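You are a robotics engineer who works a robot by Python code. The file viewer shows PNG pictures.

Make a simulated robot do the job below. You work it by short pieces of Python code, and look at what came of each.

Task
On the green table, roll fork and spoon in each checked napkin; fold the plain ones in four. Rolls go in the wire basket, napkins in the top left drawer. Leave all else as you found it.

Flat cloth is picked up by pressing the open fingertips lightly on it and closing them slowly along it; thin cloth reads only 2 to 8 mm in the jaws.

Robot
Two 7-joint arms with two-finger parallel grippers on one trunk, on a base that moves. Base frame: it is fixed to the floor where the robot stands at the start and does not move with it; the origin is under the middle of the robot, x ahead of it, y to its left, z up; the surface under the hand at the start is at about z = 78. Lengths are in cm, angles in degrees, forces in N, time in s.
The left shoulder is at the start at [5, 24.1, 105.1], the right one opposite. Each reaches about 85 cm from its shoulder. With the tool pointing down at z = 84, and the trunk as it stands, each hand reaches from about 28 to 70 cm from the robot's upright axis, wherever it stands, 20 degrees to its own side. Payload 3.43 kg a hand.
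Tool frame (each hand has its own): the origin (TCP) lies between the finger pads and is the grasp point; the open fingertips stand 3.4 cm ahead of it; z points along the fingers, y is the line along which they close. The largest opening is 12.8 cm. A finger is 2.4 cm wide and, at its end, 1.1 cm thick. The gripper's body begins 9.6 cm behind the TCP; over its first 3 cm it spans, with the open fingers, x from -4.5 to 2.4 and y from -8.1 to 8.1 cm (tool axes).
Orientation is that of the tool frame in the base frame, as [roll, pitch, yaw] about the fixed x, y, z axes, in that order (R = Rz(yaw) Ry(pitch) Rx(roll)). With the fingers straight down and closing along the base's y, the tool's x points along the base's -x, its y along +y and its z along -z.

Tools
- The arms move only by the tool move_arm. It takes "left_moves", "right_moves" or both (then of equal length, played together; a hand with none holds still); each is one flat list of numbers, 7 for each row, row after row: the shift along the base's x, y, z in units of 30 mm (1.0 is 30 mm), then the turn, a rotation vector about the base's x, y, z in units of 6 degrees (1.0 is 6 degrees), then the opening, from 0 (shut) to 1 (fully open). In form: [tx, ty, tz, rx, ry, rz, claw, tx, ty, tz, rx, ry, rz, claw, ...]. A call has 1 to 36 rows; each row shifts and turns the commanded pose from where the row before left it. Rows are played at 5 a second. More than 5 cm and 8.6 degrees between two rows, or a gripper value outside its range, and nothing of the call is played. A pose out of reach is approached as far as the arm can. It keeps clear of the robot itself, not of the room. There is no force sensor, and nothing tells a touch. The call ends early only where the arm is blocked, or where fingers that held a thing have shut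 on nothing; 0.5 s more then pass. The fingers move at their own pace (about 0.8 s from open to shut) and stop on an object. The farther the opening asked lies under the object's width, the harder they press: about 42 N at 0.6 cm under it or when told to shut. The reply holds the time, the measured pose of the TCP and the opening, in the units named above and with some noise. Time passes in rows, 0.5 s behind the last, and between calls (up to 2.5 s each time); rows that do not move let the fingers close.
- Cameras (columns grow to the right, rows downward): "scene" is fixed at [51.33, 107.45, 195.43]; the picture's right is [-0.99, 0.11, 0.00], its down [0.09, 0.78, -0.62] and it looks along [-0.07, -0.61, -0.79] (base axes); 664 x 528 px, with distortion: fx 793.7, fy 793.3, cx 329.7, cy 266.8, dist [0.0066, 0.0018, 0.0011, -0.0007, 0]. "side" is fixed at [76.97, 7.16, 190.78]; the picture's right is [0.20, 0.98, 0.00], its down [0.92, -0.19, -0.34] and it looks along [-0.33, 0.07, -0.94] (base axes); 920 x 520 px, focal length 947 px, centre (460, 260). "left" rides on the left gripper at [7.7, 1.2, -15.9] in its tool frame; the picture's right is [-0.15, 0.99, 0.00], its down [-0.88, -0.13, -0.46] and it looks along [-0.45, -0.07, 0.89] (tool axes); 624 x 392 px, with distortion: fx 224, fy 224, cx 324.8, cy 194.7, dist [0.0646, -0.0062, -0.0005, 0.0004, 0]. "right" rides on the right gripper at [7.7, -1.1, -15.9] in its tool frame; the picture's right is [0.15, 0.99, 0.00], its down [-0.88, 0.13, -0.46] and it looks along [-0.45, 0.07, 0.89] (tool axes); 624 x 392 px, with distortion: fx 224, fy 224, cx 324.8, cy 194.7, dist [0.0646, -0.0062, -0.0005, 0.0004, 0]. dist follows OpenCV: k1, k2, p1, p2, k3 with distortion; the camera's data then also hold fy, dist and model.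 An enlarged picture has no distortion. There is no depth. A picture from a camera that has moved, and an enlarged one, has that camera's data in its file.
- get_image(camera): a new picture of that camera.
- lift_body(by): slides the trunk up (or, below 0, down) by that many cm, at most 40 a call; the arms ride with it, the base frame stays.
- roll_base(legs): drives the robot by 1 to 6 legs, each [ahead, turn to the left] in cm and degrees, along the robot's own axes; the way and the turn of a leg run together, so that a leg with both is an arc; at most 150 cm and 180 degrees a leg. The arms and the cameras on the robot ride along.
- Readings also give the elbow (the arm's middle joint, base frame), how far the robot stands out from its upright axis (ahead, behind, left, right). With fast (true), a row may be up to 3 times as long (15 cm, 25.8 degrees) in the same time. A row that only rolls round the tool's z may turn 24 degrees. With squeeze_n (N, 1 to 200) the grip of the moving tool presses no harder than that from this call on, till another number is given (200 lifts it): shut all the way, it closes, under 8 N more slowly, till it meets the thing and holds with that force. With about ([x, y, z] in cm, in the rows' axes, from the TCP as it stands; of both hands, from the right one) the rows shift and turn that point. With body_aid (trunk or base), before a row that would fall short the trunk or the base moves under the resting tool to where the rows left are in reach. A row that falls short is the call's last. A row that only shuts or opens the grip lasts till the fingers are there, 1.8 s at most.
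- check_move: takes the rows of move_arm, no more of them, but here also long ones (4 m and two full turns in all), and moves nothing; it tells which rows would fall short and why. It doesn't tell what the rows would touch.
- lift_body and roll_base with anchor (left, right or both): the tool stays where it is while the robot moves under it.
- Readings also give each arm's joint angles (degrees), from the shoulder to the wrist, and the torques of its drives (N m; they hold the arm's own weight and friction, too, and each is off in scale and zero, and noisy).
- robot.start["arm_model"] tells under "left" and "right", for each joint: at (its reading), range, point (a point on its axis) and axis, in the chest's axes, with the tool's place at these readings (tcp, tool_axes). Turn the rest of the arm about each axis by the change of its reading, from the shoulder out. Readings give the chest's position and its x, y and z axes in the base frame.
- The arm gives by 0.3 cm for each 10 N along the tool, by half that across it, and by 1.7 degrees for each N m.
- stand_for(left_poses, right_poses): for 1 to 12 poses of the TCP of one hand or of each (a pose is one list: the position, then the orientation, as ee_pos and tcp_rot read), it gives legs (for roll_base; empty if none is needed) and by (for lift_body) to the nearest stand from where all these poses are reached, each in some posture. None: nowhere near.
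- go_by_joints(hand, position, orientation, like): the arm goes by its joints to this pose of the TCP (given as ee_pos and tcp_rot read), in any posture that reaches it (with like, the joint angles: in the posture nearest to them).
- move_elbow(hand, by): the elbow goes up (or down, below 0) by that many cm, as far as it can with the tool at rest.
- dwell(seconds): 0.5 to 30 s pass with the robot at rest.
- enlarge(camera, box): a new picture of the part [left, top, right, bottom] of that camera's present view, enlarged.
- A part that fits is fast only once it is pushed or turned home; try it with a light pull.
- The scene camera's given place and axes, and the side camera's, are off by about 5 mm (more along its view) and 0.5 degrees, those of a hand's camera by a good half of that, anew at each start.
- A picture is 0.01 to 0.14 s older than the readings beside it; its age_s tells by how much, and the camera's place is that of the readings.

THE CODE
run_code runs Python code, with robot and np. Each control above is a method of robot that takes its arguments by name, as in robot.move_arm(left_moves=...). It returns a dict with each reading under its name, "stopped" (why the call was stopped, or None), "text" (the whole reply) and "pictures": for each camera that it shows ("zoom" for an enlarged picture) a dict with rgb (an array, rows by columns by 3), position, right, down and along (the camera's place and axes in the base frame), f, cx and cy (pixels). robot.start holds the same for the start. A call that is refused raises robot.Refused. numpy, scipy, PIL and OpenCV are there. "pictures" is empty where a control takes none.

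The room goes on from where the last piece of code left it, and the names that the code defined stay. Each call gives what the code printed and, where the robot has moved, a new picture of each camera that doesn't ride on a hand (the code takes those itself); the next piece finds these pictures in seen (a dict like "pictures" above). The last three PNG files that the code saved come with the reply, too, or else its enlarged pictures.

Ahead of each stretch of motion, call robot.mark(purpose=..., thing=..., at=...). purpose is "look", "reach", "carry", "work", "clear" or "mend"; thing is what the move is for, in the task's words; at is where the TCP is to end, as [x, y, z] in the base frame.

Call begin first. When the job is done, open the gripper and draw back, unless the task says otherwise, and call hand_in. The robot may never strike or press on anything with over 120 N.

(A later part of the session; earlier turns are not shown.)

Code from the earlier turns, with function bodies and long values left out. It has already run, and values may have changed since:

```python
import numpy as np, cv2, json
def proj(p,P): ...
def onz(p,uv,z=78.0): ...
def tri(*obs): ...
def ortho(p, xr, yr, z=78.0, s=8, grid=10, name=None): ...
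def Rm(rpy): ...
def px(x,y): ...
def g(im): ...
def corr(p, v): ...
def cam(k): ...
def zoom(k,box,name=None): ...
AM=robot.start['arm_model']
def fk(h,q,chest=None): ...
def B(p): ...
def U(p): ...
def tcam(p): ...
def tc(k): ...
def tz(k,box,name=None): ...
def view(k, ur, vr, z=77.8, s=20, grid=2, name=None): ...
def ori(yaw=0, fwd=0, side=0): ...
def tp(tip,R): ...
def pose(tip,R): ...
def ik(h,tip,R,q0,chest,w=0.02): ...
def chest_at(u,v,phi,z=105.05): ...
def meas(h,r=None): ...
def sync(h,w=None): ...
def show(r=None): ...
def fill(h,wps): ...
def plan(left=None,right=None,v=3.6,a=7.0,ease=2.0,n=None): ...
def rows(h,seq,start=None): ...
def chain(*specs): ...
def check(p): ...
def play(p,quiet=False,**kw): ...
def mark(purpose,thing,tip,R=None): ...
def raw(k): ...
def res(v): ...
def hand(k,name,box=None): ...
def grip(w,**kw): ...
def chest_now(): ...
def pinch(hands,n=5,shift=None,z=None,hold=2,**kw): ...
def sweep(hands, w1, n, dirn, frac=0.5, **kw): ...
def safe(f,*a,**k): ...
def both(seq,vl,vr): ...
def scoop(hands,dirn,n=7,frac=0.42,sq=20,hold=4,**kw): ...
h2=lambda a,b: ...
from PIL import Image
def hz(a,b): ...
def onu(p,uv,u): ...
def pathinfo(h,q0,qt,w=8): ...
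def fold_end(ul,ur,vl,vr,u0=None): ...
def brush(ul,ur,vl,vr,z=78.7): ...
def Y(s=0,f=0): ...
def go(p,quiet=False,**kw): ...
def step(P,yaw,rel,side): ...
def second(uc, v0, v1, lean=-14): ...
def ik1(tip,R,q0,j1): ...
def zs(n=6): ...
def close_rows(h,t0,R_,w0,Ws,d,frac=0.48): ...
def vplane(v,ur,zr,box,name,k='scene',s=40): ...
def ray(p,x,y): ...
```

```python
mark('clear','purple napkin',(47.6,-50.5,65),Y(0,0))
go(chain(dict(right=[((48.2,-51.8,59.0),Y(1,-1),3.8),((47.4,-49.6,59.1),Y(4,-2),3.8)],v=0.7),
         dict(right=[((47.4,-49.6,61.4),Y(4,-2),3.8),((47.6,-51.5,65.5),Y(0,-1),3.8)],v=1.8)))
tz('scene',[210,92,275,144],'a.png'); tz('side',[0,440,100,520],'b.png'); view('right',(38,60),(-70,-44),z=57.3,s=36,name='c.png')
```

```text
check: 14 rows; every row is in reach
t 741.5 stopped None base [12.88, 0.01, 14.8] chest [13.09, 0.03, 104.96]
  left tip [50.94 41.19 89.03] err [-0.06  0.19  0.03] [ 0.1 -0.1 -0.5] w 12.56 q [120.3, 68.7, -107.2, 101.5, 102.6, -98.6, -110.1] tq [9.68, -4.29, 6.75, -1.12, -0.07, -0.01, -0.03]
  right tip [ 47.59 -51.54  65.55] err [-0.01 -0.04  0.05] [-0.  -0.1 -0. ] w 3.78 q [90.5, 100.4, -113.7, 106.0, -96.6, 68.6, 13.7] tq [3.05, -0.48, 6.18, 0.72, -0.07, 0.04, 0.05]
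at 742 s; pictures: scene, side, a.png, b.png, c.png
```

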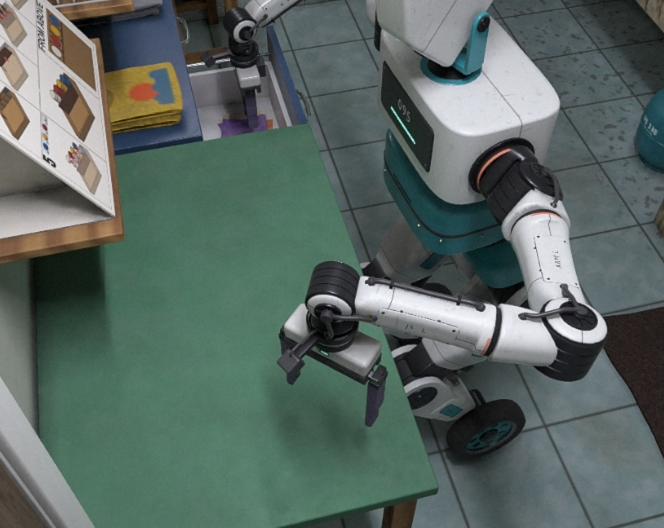

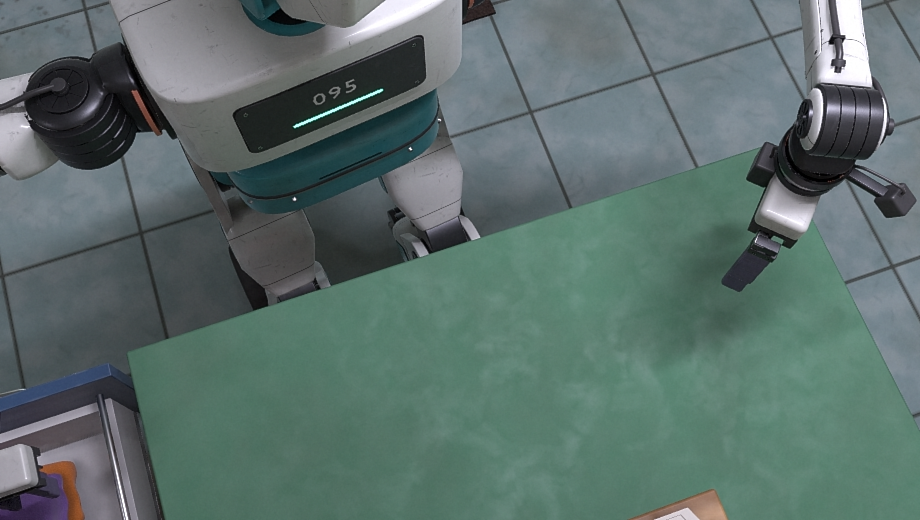

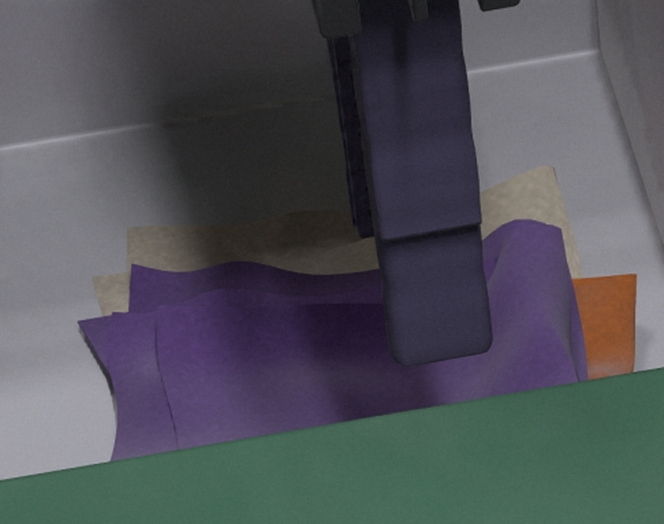

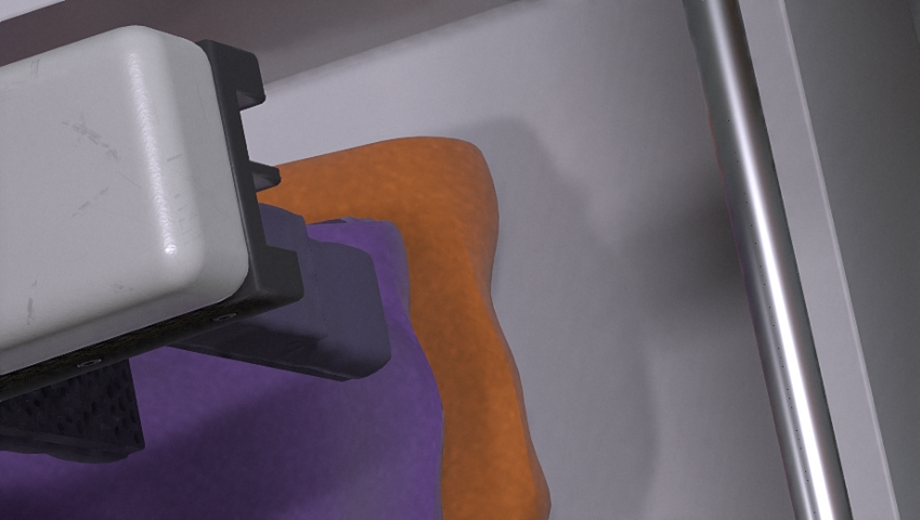

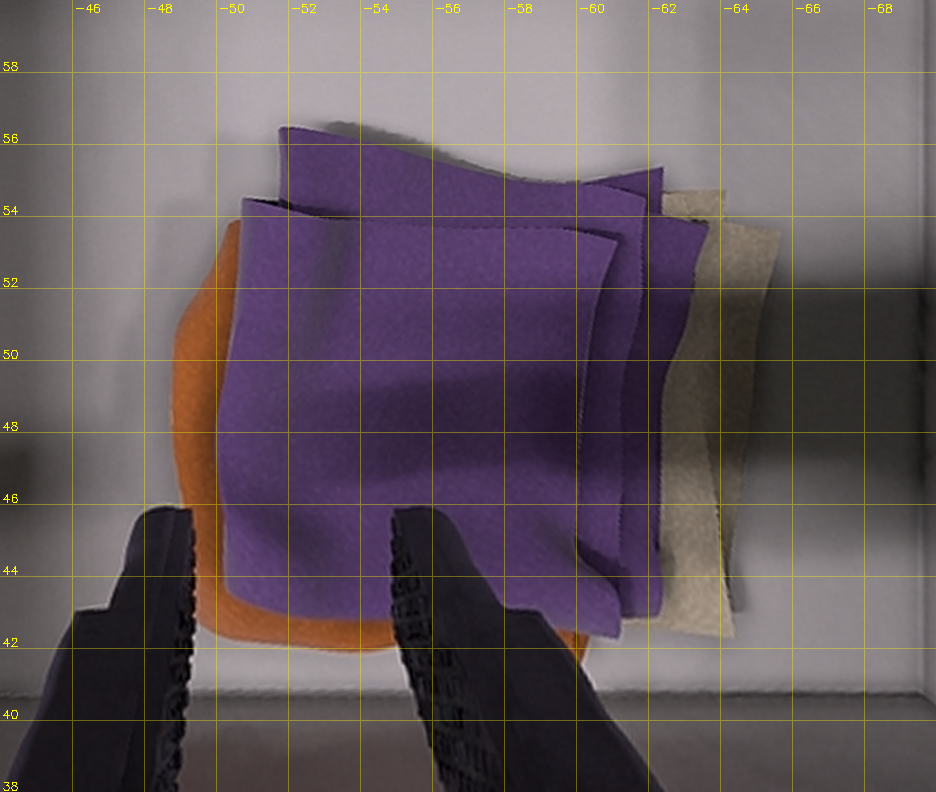

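```python
print([ (j['range']) for j in robot.start['arm_model']['right']['joints']] if 'joints' in robot.start['arm_model']['right'] else robot.start['arm_model']['right'].keys())
p=chain(dict(right=[((46.5,-52.5,72),Y(0,0),2.5),((43,-54,78.5),Y(0,2),1.3),((37.5,-55,79),Y(0,6),0),((34.6,-55.3,76.5),Y(0,9),0),((34.6,-55.3,71),Y(0,10),0)],v=2.6),
        dict(right=[((45,-55.3,70.6),Y(0,18),0),((60,-55.3,70),Y(0,26),0)],v=3))
print(check(p))
tz('scene',[100,10,330,170],'a.png')
```

```text
dict_keys(['at', 'range', 'point', 'axis', 'slides', 'tcp', 'tool_axes'])
check: 25 rows; every row is in reach
every row is in reach
at 742 s; pictures: scene, side, a.png
```

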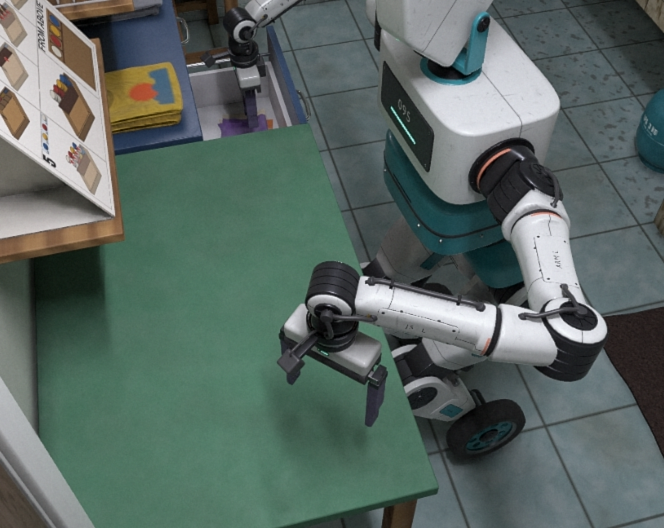

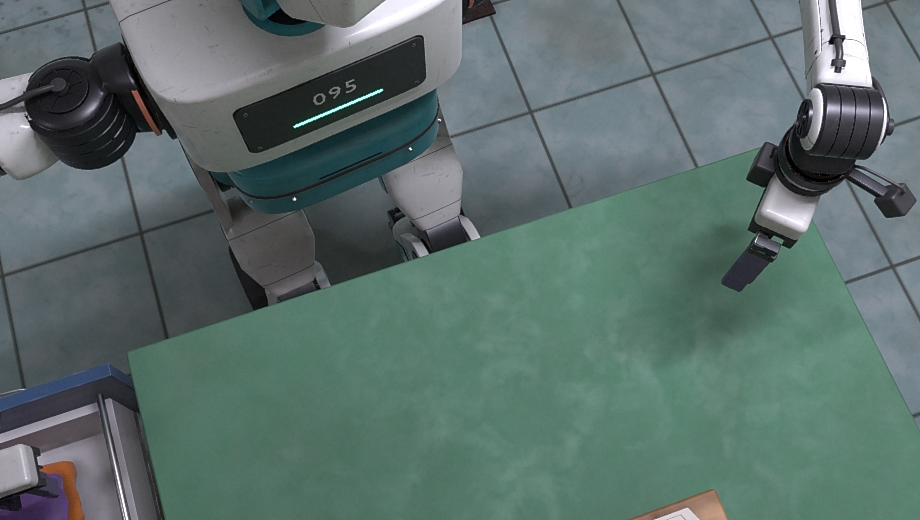

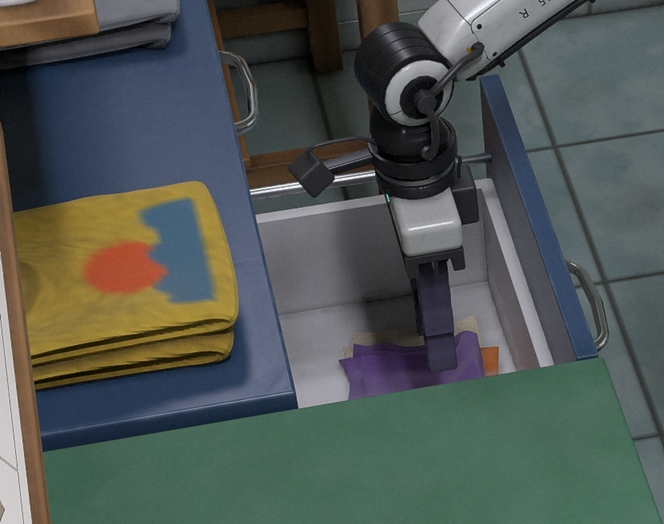

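```python
print(np.array(AM['right']['range']).round(0).tolist())
q=np.array([90.5,100.4,-113.7,106.0,-96.6,68.6,13.7]); ch=chest_now()
for t,R,w in p['right'][::2]:
    q,e=ik('right',t,R,q,ch); print(t.round(1),q.round(0),round(e,2), np.round(fk('right',q,ch)[2][3],0) if True else '')
```

```text
[[-66.0, 170.0], [-23.0, 147.0], [-147.0, 147.0], [2.0, 144.0], [-164.0, 164.0], [-115.0, 115.0], [-172.0, 172.0]]
[ 47.6 -51.6  66.1] [  91.  101. -113.  106.  -96.   70.   13.] 0.0 [ 20. -56. 104.]
[ 46.9 -52.2  70.4] [  93.  105. -107.  109.  -95.   78.   11.] 0.0 [ 18. -56. 104.]
[ 45.4 -53.1  75.3] [ 95. 111. -99. 113. -93.  87.   9.] 0.0 [ 15. -56. 104.]
[ 42.6 -54.1  78.6] [ 97. 118. -93. 116. -92.  92.   5.] 0.0 [ 12. -55. 103.]
[ 37.8 -55.   79. ] [ 98. 130. -91. 122. -92.  91.  -2.] 0.0 [  5. -52. 102.]
[ 34.6 -55.3  76. ] [ 99. 141. -97. 125. -95.  84.  -9.] 0.0 [  1. -49. 101.]
[ 34.6 -55.3  71.7] [ 101.  142. -106.  124. -100.   78.  -10.] 0.0 [  1. -48. 100.]
[ 35.3 -55.3  71. ] [ 102.  141. -108.  123. -101.   76.   -9.] 0.0 [  1. -49. 100.]
[ 40.2 -55.3  70.8] [ 105.  135. -111.  121. -103.   73.   -6.] 0.0 [  4. -50.  99.]
[ 45.9 -55.3  70.6] [ 109.  128. -115.  117. -104.   68.   -2.] 0.0 [  7. -52.  98.]
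[ 51.5 -55.3  70.3] [ 113.  120. -120.  111. -105.   63.    2.] 0.0 [ 12. -54.  99.]
[ 57.2 -55.3  70.1] [ 115.  111. -126.  104. -104.   56.    5.] 0.0 [ 16. -55. 100.]
[ 60.  -55.3  70. ] [ 116.  105. -129.  100. -102.   52.    6.] 0.0 [ 19. -56. 101.]
at 742 s; pictures: none, as the robot has not moved
```

```python
mark('reach','top left drawer',(34.9,-55.3,71),Y(0,8))
p=chain(dict(right=[((46.5,-52.5,72),Y(0,0),2.5),((43,-54,78.5),Y(0,2),1.3),((37.5,-55,79),Y(0,5),0),((34.8,-55.3,76.5),Y(0,7),0),((34.9,-55.3,71),Y(0,8),0)],v=2.4))
go(p,squeeze_n=20)
tz('scene',[190,10,330,150],'a.png'); hand('right','b.png')
```

```text
check: 15 rows; every row is in reach
t 744.9 stopped None base [12.88, 0.01, 14.8] chest [13.1, 0.02, 105.07]
  left tip [50.96 41.17 89.07] err [-0.04  0.17  0.07] [ 0.1 -0.2 -0.5] w 12.56 q [120.2, 68.7, -107.3, 101.5, 102.5, -98.5, -110.1] tq [9.64, -5.06, 6.68, -1.24, -0.08, 0.01, 0.01]
  right tip [ 34.83 -55.33  70.98] err [-0.07 -0.03 -0.02] [0.1 0.  0. ] w 0.0 q [101.4, 139.3, -107.5, 122.7, -101.5, 78.5, -8.4] tq [-3.42, -2.56, 6.22, 1.33, 0.0, -0.21, -0.06]
at 745 s; pictures: scene, side, a.png, b.png
```

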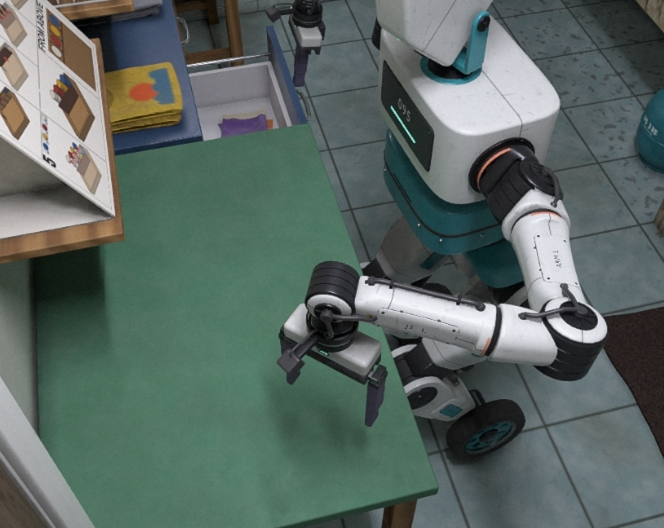

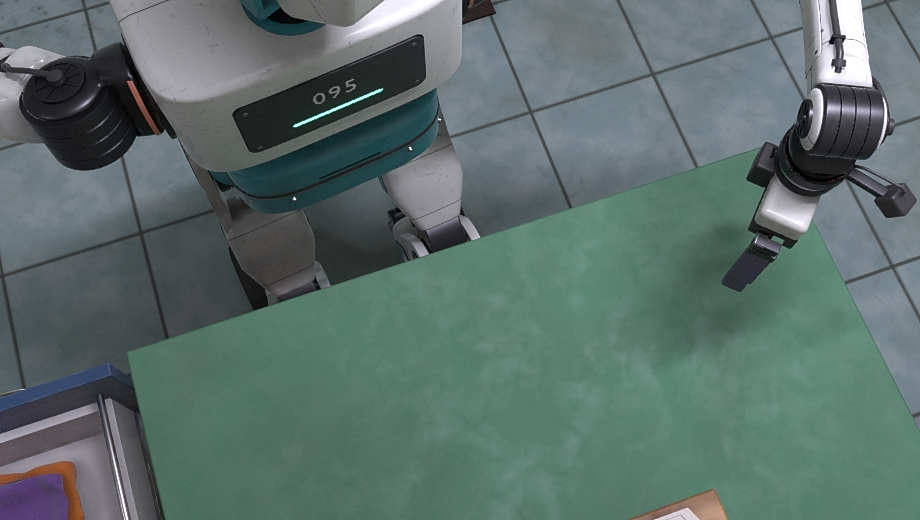

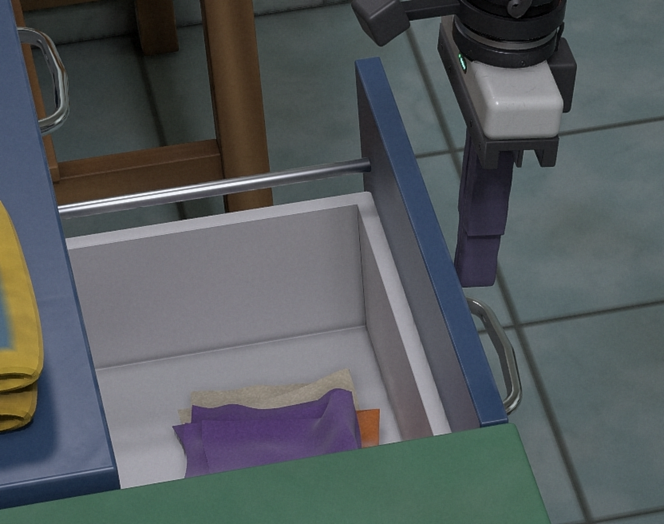

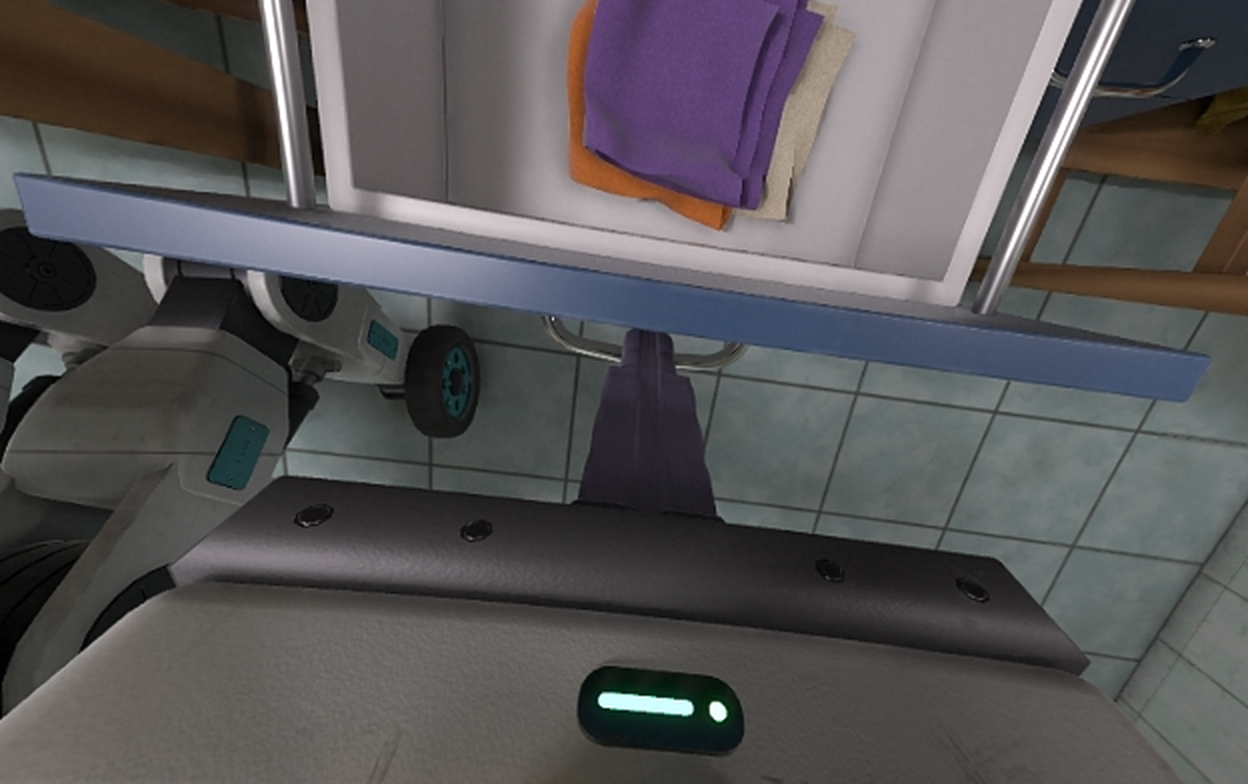

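```python
mark('work','top left drawer',(61.3,-55.3,69.8),Y(0,29))
p=chain(dict(right=[((45,-55.3,70.6),Y(0,18),0),((60.2,-55.3,69.8),Y(0,29),0)],v=1.2,ease=4))
go(p)
tz('scene',[130,10,270,150],'a.png'); hand('right','b.png')
```

```text
check: 26 rows; every row is in reach
t 750.3 stopped None base [12.88, 0.01, 14.8] chest [12.97, 0.07, 104.87]
  left tip [50.85 41.23 89.09] err [-0.15  0.23  0.09] [ 0.1 -0.2 -0.5] w 12.56 q [120.4, 68.6, -107.2, 101.4, 102.7, -98.8, -110.1] tq [9.84, -5.38, 7.12, -1.51, -0.03, -0.04, -0.05]
  right tip [ 59.51 -55.38  70.03] err [-0.69 -0.08  0.23] [ 0.1  0.8 -0.1] w 0.0 q [110.6, 107.0, -125.1, 102.0, -102.1, 48.3, 6.2] tq [5.29, -8.67, 8.0, 0.69, -0.34, -2.92, 0.04]
at 750 s; pictures: scene, side, a.png, b.png
```

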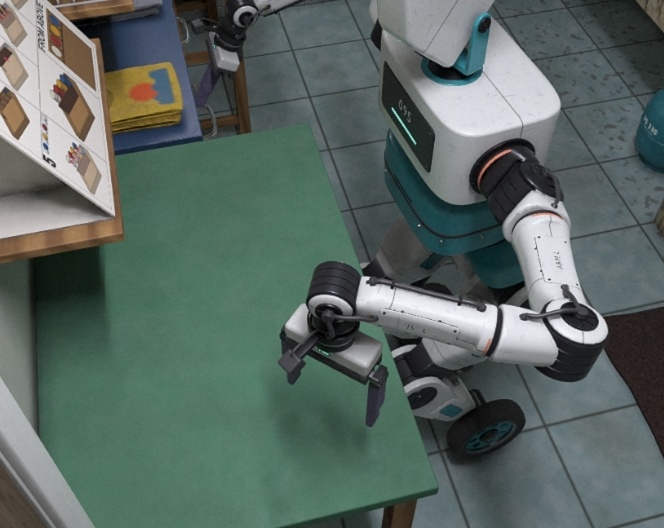

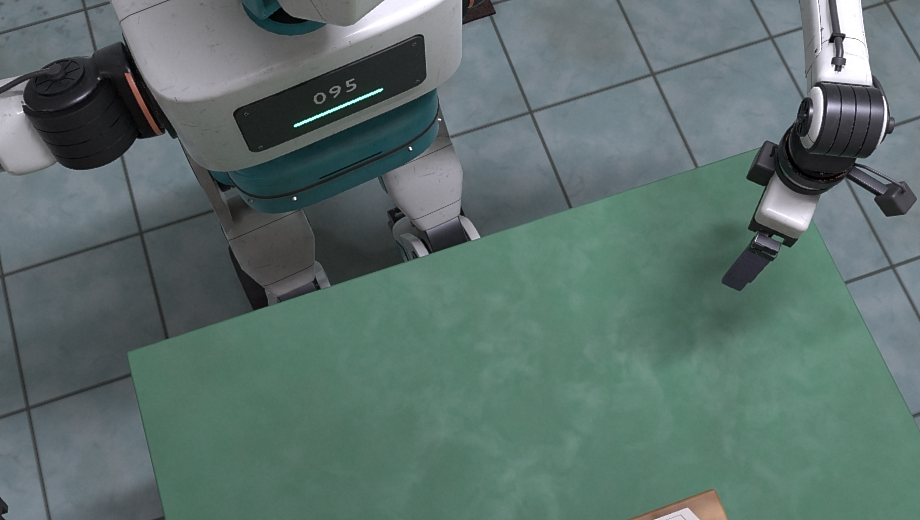

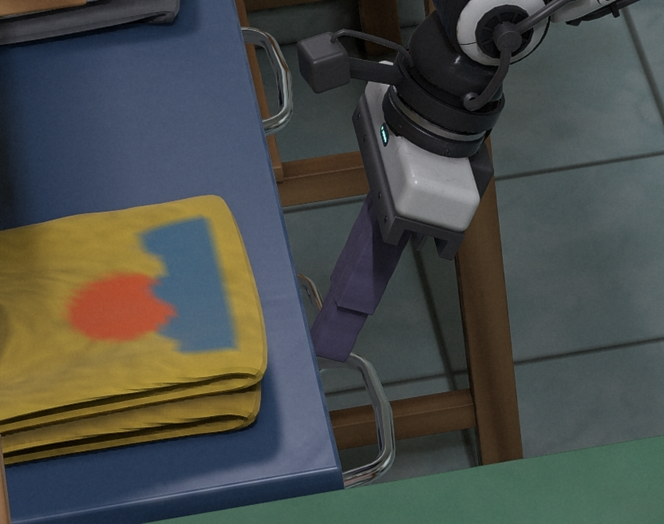

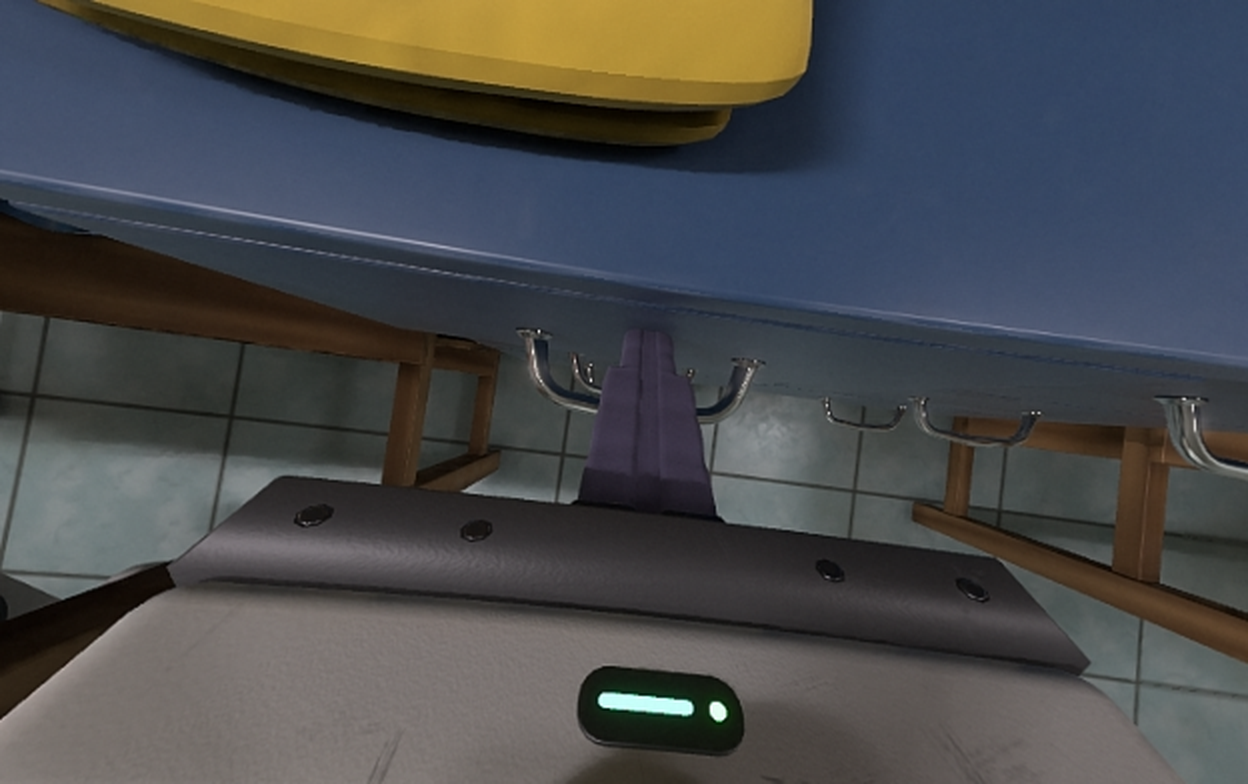

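```python
go(chain(dict(right=[((62.3,-55.3,69.7),Y(0,30),0)],v=0.5)))
tz('scene',[130,10,270,150],'a.png'); hand('right','b.png',[150,100,624,260])
```

```text
check: 7 rows; every row is in reach
t 751.8 stopped None base [12.85, 0.01, 14.8] chest [12.79, 0.11, 104.97]
  left tip [50.77 41.24 89.12] err [-0.23  0.24  0.12] [-0.  -0.4 -0.5] w 12.56 q [120.3, 68.6, -107.2, 101.4, 102.6, -98.6, -110.1] tq [9.33, -4.32, 6.81, -1.08, -0.11, 0.07, -0.01]
  right tip [ 60.75 -55.39  69.95] err [-1.55 -0.09  0.25] [0.3 1.2 0.1] w 0.0 q [107.1, 103.6, -124.3, 99.4, -99.7, 44.9, 6.1] tq [8.66, -11.94, 11.04, -0.54, -0.89, -5.51, 0.01]
at 752 s; pictures: scene, side, a.png, b.png
```

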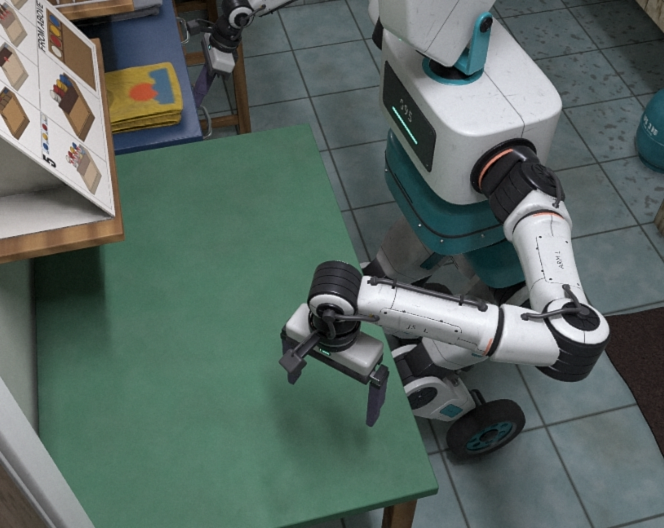

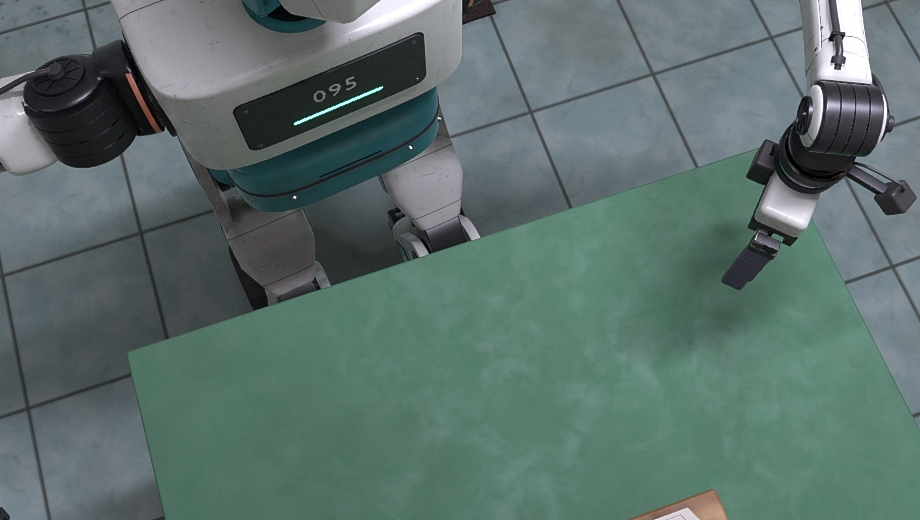

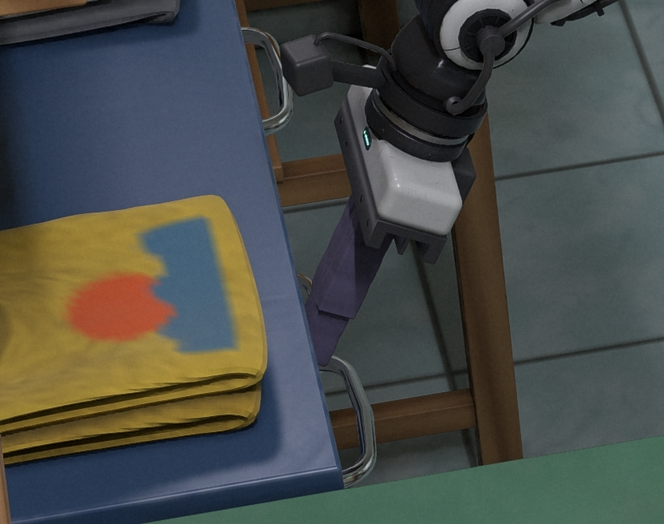

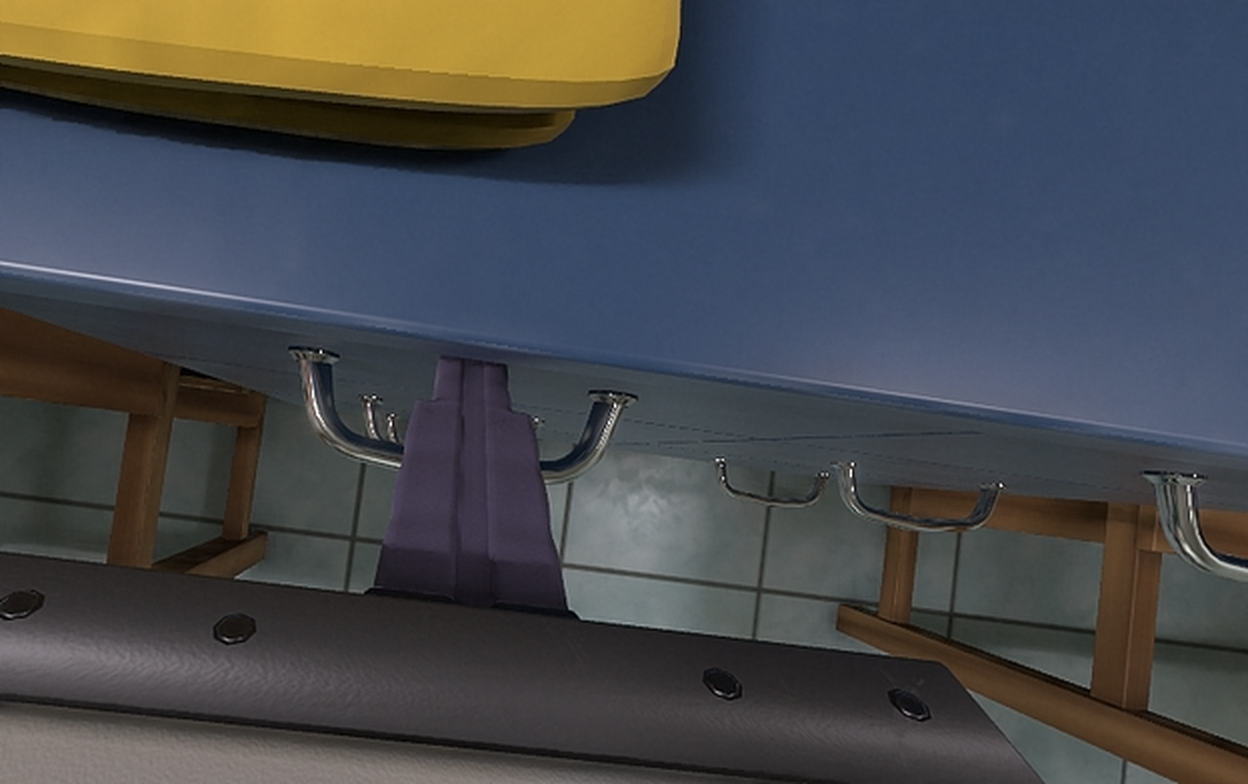

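```python
s0=robot.start['pictures']['scene']['rgb']; s1=robot.get_image(camera='scene')['pictures']['scene']['rgb']
box=(170,70,240,150)
a=Image.fromarray(s0).crop(box).resize((560,640),Image.BICUBIC); b=Image.fromarray(s1).crop(box).resize((560,640),Image.BICUBIC)
im=Image.new('RGB',(1120,640)); im.paste(a,(0,0)); im.paste(b,(560,0)); im.save('a.png')
for y in (120,124,128):
    print(y,[int(np.argmax(s[y,203:220].astype(int).sum(1)))+203 for s in (s0,s1)], s0[y,204:216].mean(1).round(), s1[y,204:216].mean(1).round())
```

```text
120 [209, 209] [45. 46. 43. 39. 71. 84. 83. 67. 56. 55. 57. 61.] [31. 36. 36. 36. 67. 83. 80. 60. 47. 47. 47. 50.]
124 [209, 209] [58. 58. 58. 52. 54. 81. 79. 61. 56. 55. 55. 55.] [41. 42. 46. 51. 53. 78. 77. 54. 43. 46. 43. 45.]
128 [209, 209] [50. 51. 49. 33. 51. 85. 79. 70. 49. 46. 46. 44.] [35. 35. 36. 31. 52. 85. 78. 70. 49. 48. 46. 46.]
at 752 s; pictures: a.png
```

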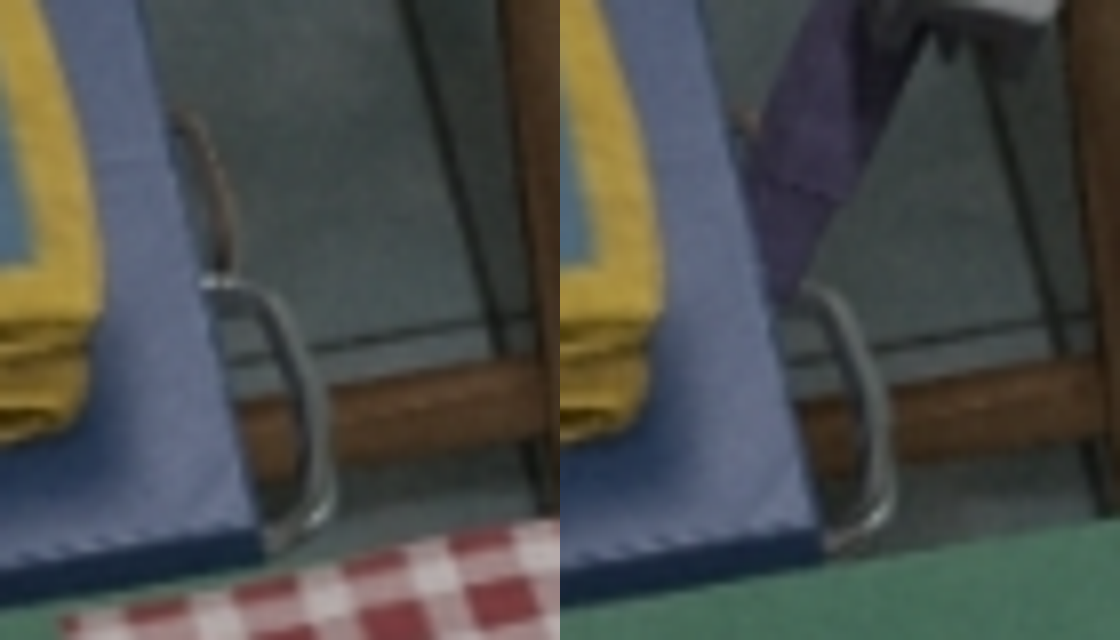

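```python
mark('clear','top left drawer',(48,-46,86),Y(0,5))
go(chain(dict(right=[((57.5,-55.3,70.8),Y(0,27),0),((53,-53.5,77),Y(0,18),4),((48,-46,86),Y(0,5),12.8)],v=2.4)),squeeze_n=200)
s1=robot.get_image(camera='scene')['pictures']['scene']['rgb']
im=Image.new('RGB',(1328,528)); im.paste(Image.fromarray(s0),(0,0)); im.paste(Image.fromarray(s1),(664,0)); im.save('a.png')
hand('left','b.png'); hand('right','c.png')
```

```text
check: 13 rows; every row is in reach
t 754.8 stopped None base [12.88, 0.01, 14.8] chest [13.1, 0.02, 105.04]
  left tip [51.01 41.17 89.03] err [0.01 0.17 0.03] [ 0.1 -0.1 -0.5] w 12.56 q [120.1, 68.6, -107.3, 101.4, 102.5, -98.5, -110.1] tq [9.67, -4.65, 6.73, -1.37, -0.07, 0.01, -0.01]
  right tip [ 47.93 -46.11  86.03] err [-0.07 -0.11  0.03] [ 0.  -0.2  0.3] w 12.78 q [107.2, 104.5, -88.0, 121.4, -86.0, 103.4, 23.6] tq [3.42, -3.15, 6.08, -0.09, 0.04, -0.08, -0.03]
at 755 s; pictures: scene, side, a.png, b.png, c.png
```

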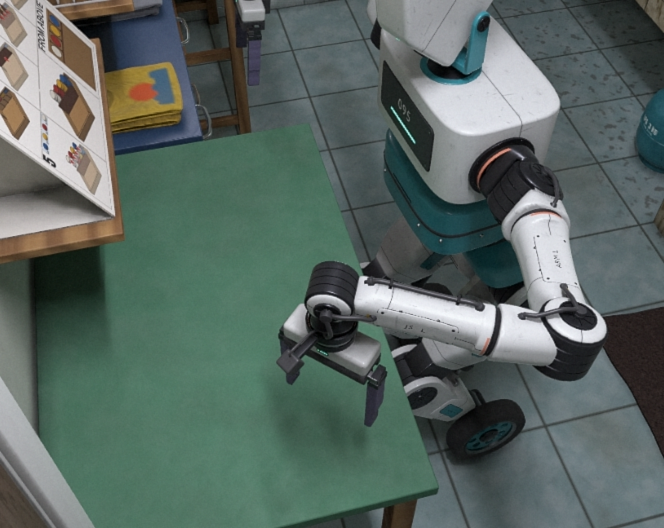

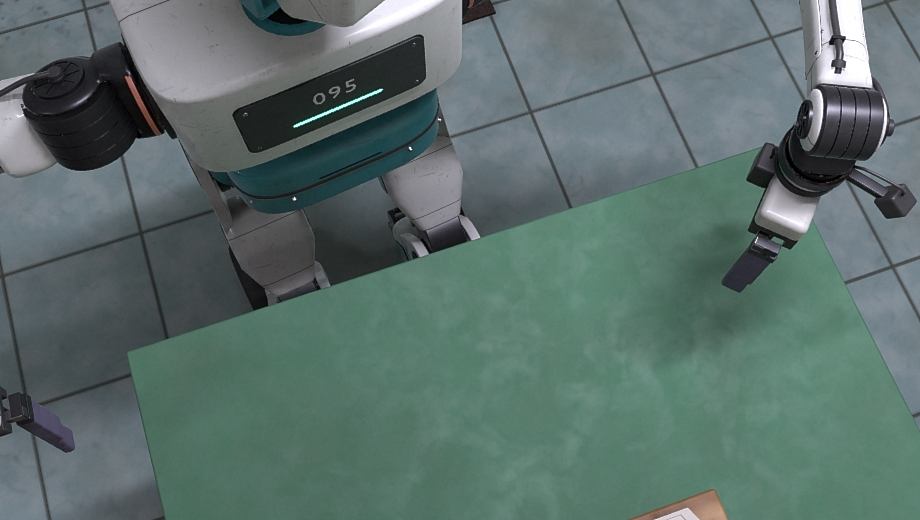

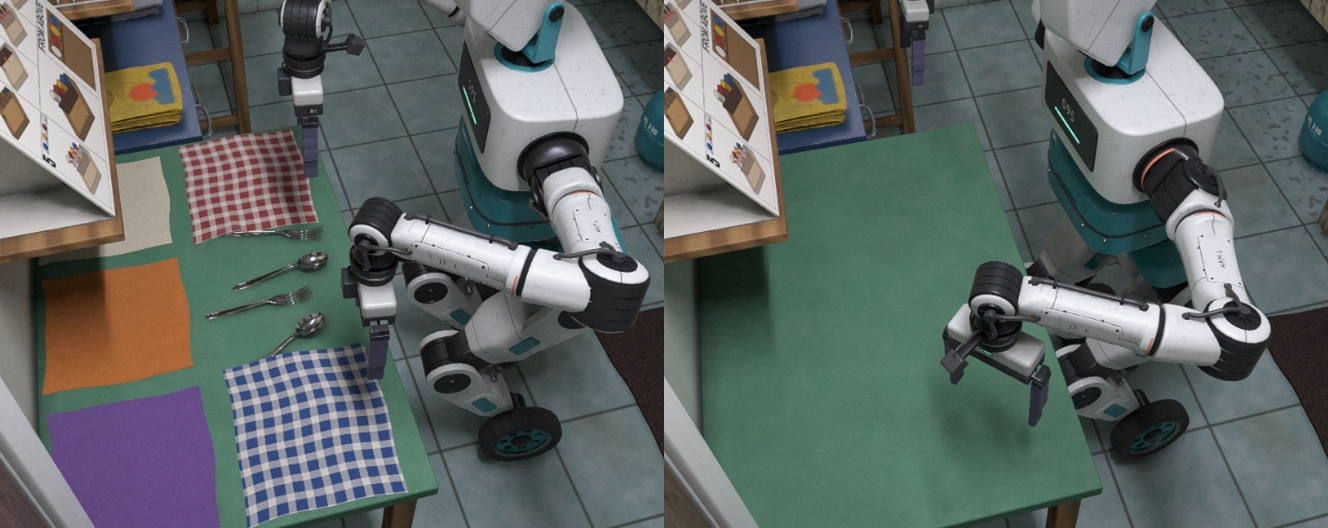

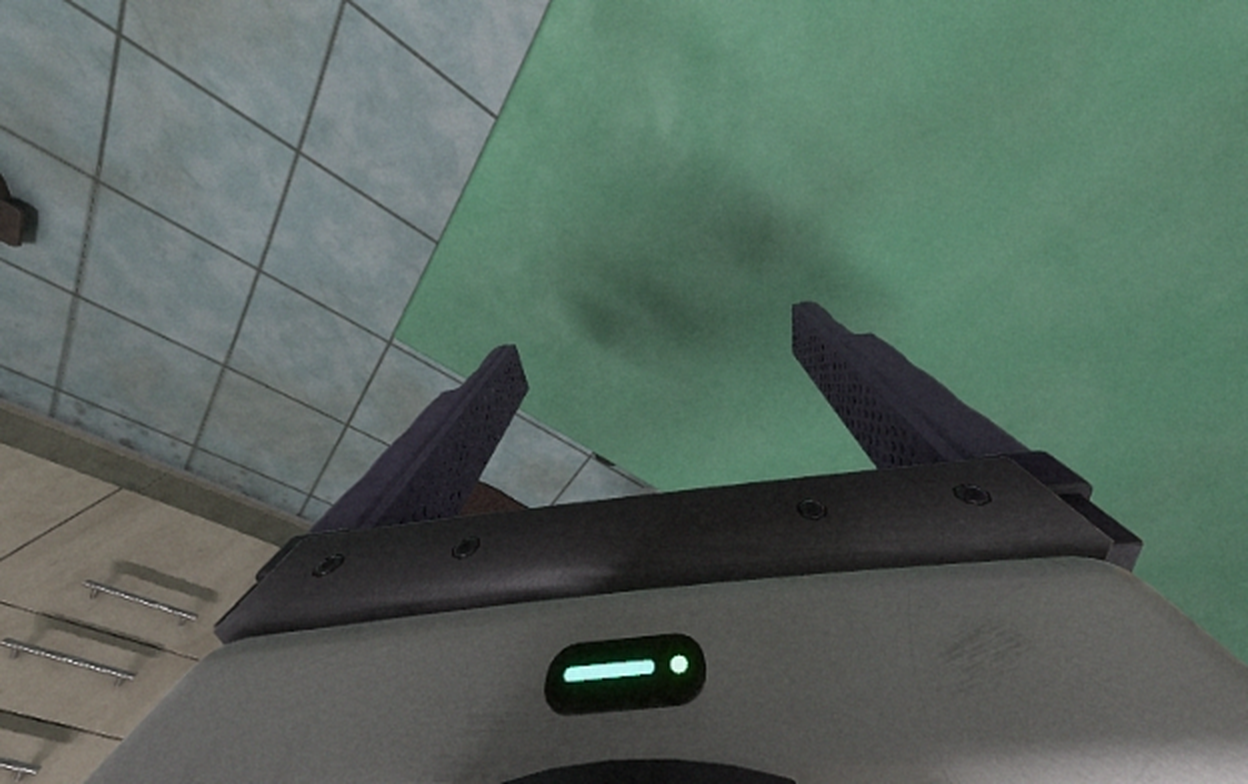

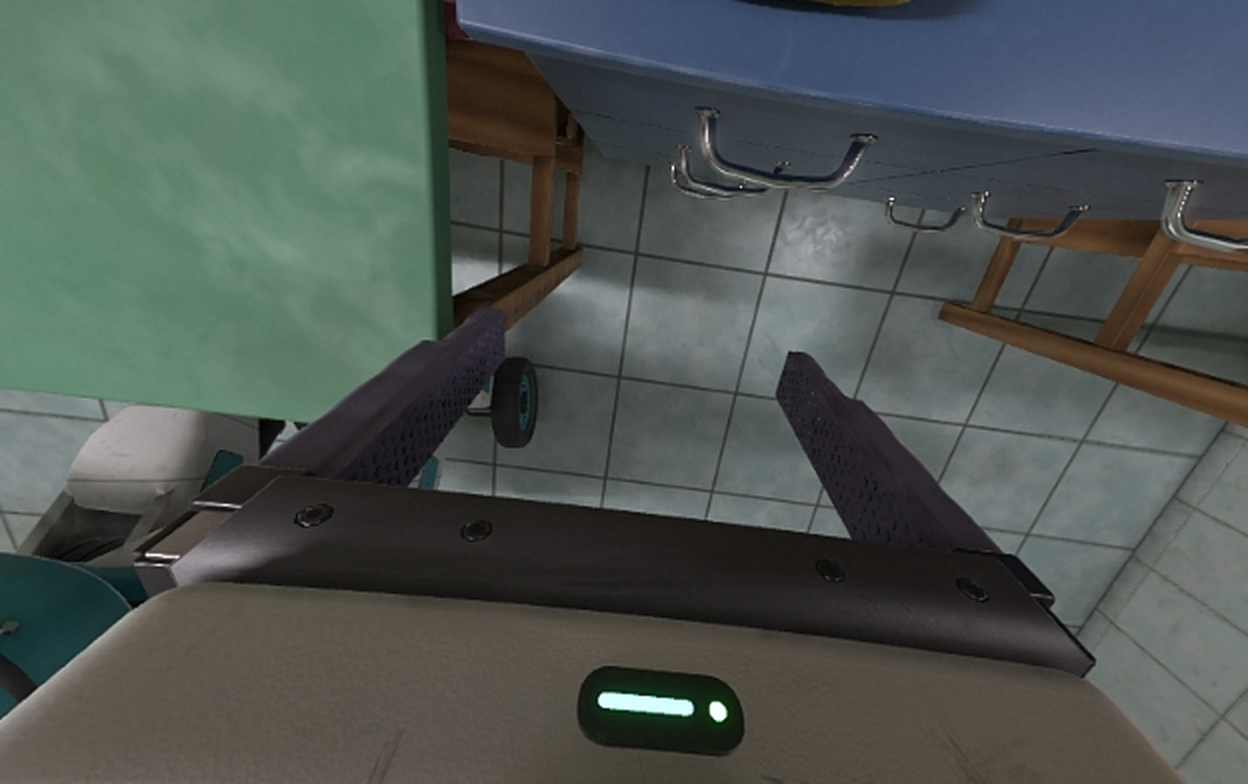

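```python
hand('right','a.png',[195,0,275,50])
d=np.abs(cv2.GaussianBlur(s1,(5,5),0).astype(int)*1.0/ s1[:130,:190].mean()*s0[:130,:190].mean()-cv2.GaussianBlur(s0,(5,5),0)).max(2)
im=Image.new('RGB',(1320,780))
im.paste(Image.fromarray(s0[:260,:220]).resize((660,780),Image.BICUBIC),(0,0)); im.paste(Image.fromarray(s1[:260,:220]).resize((660,780),Image.BICUBIC),(660,0)); im.save('b.png')
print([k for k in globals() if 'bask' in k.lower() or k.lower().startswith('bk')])
```

```text
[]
at 755 s; pictures: a.png, b.png
```

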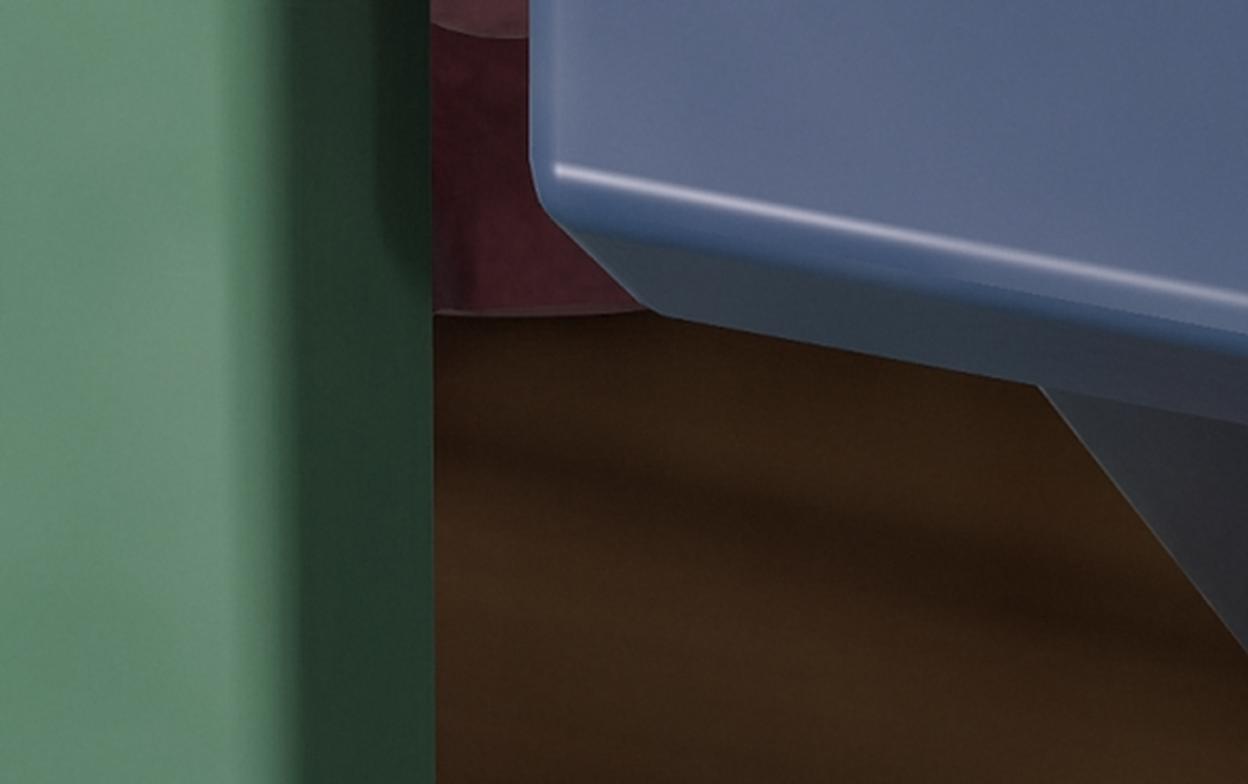

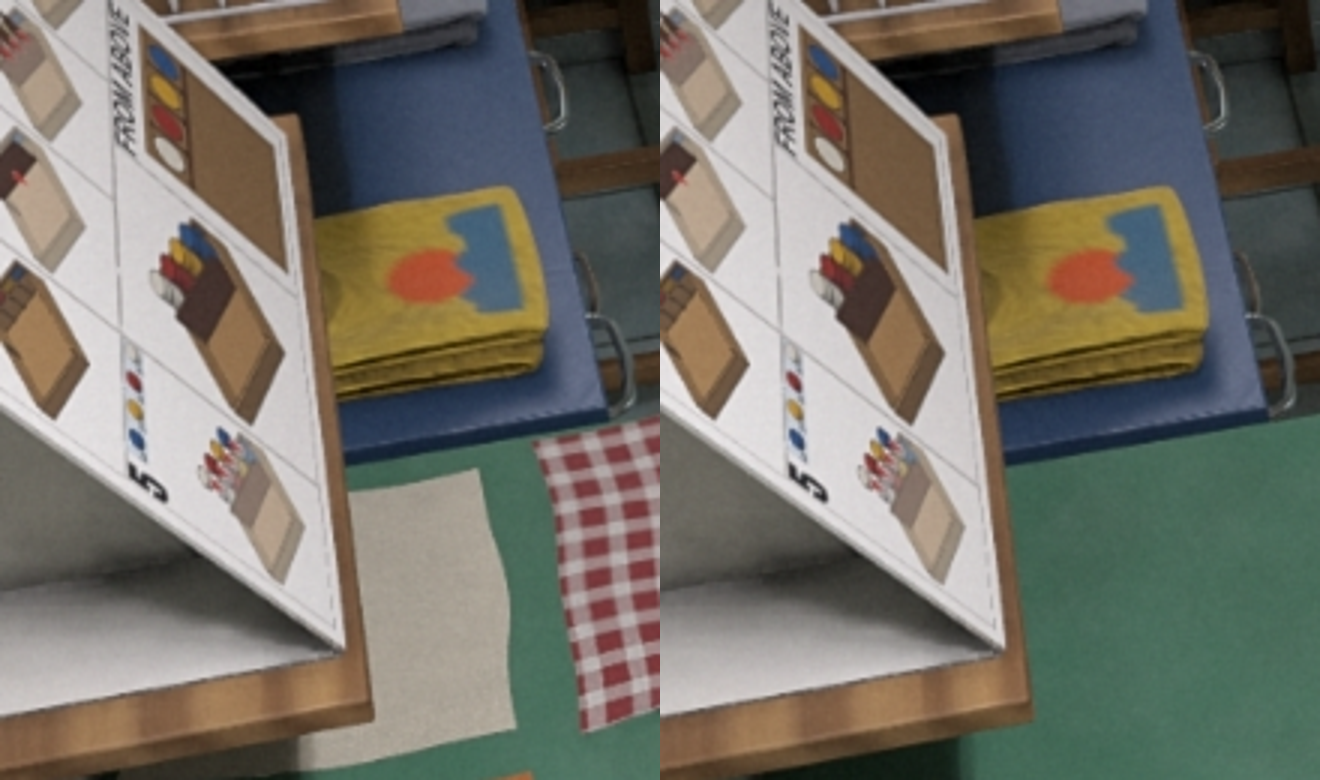

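Request:
hand_in()

```text
Handed in.
```

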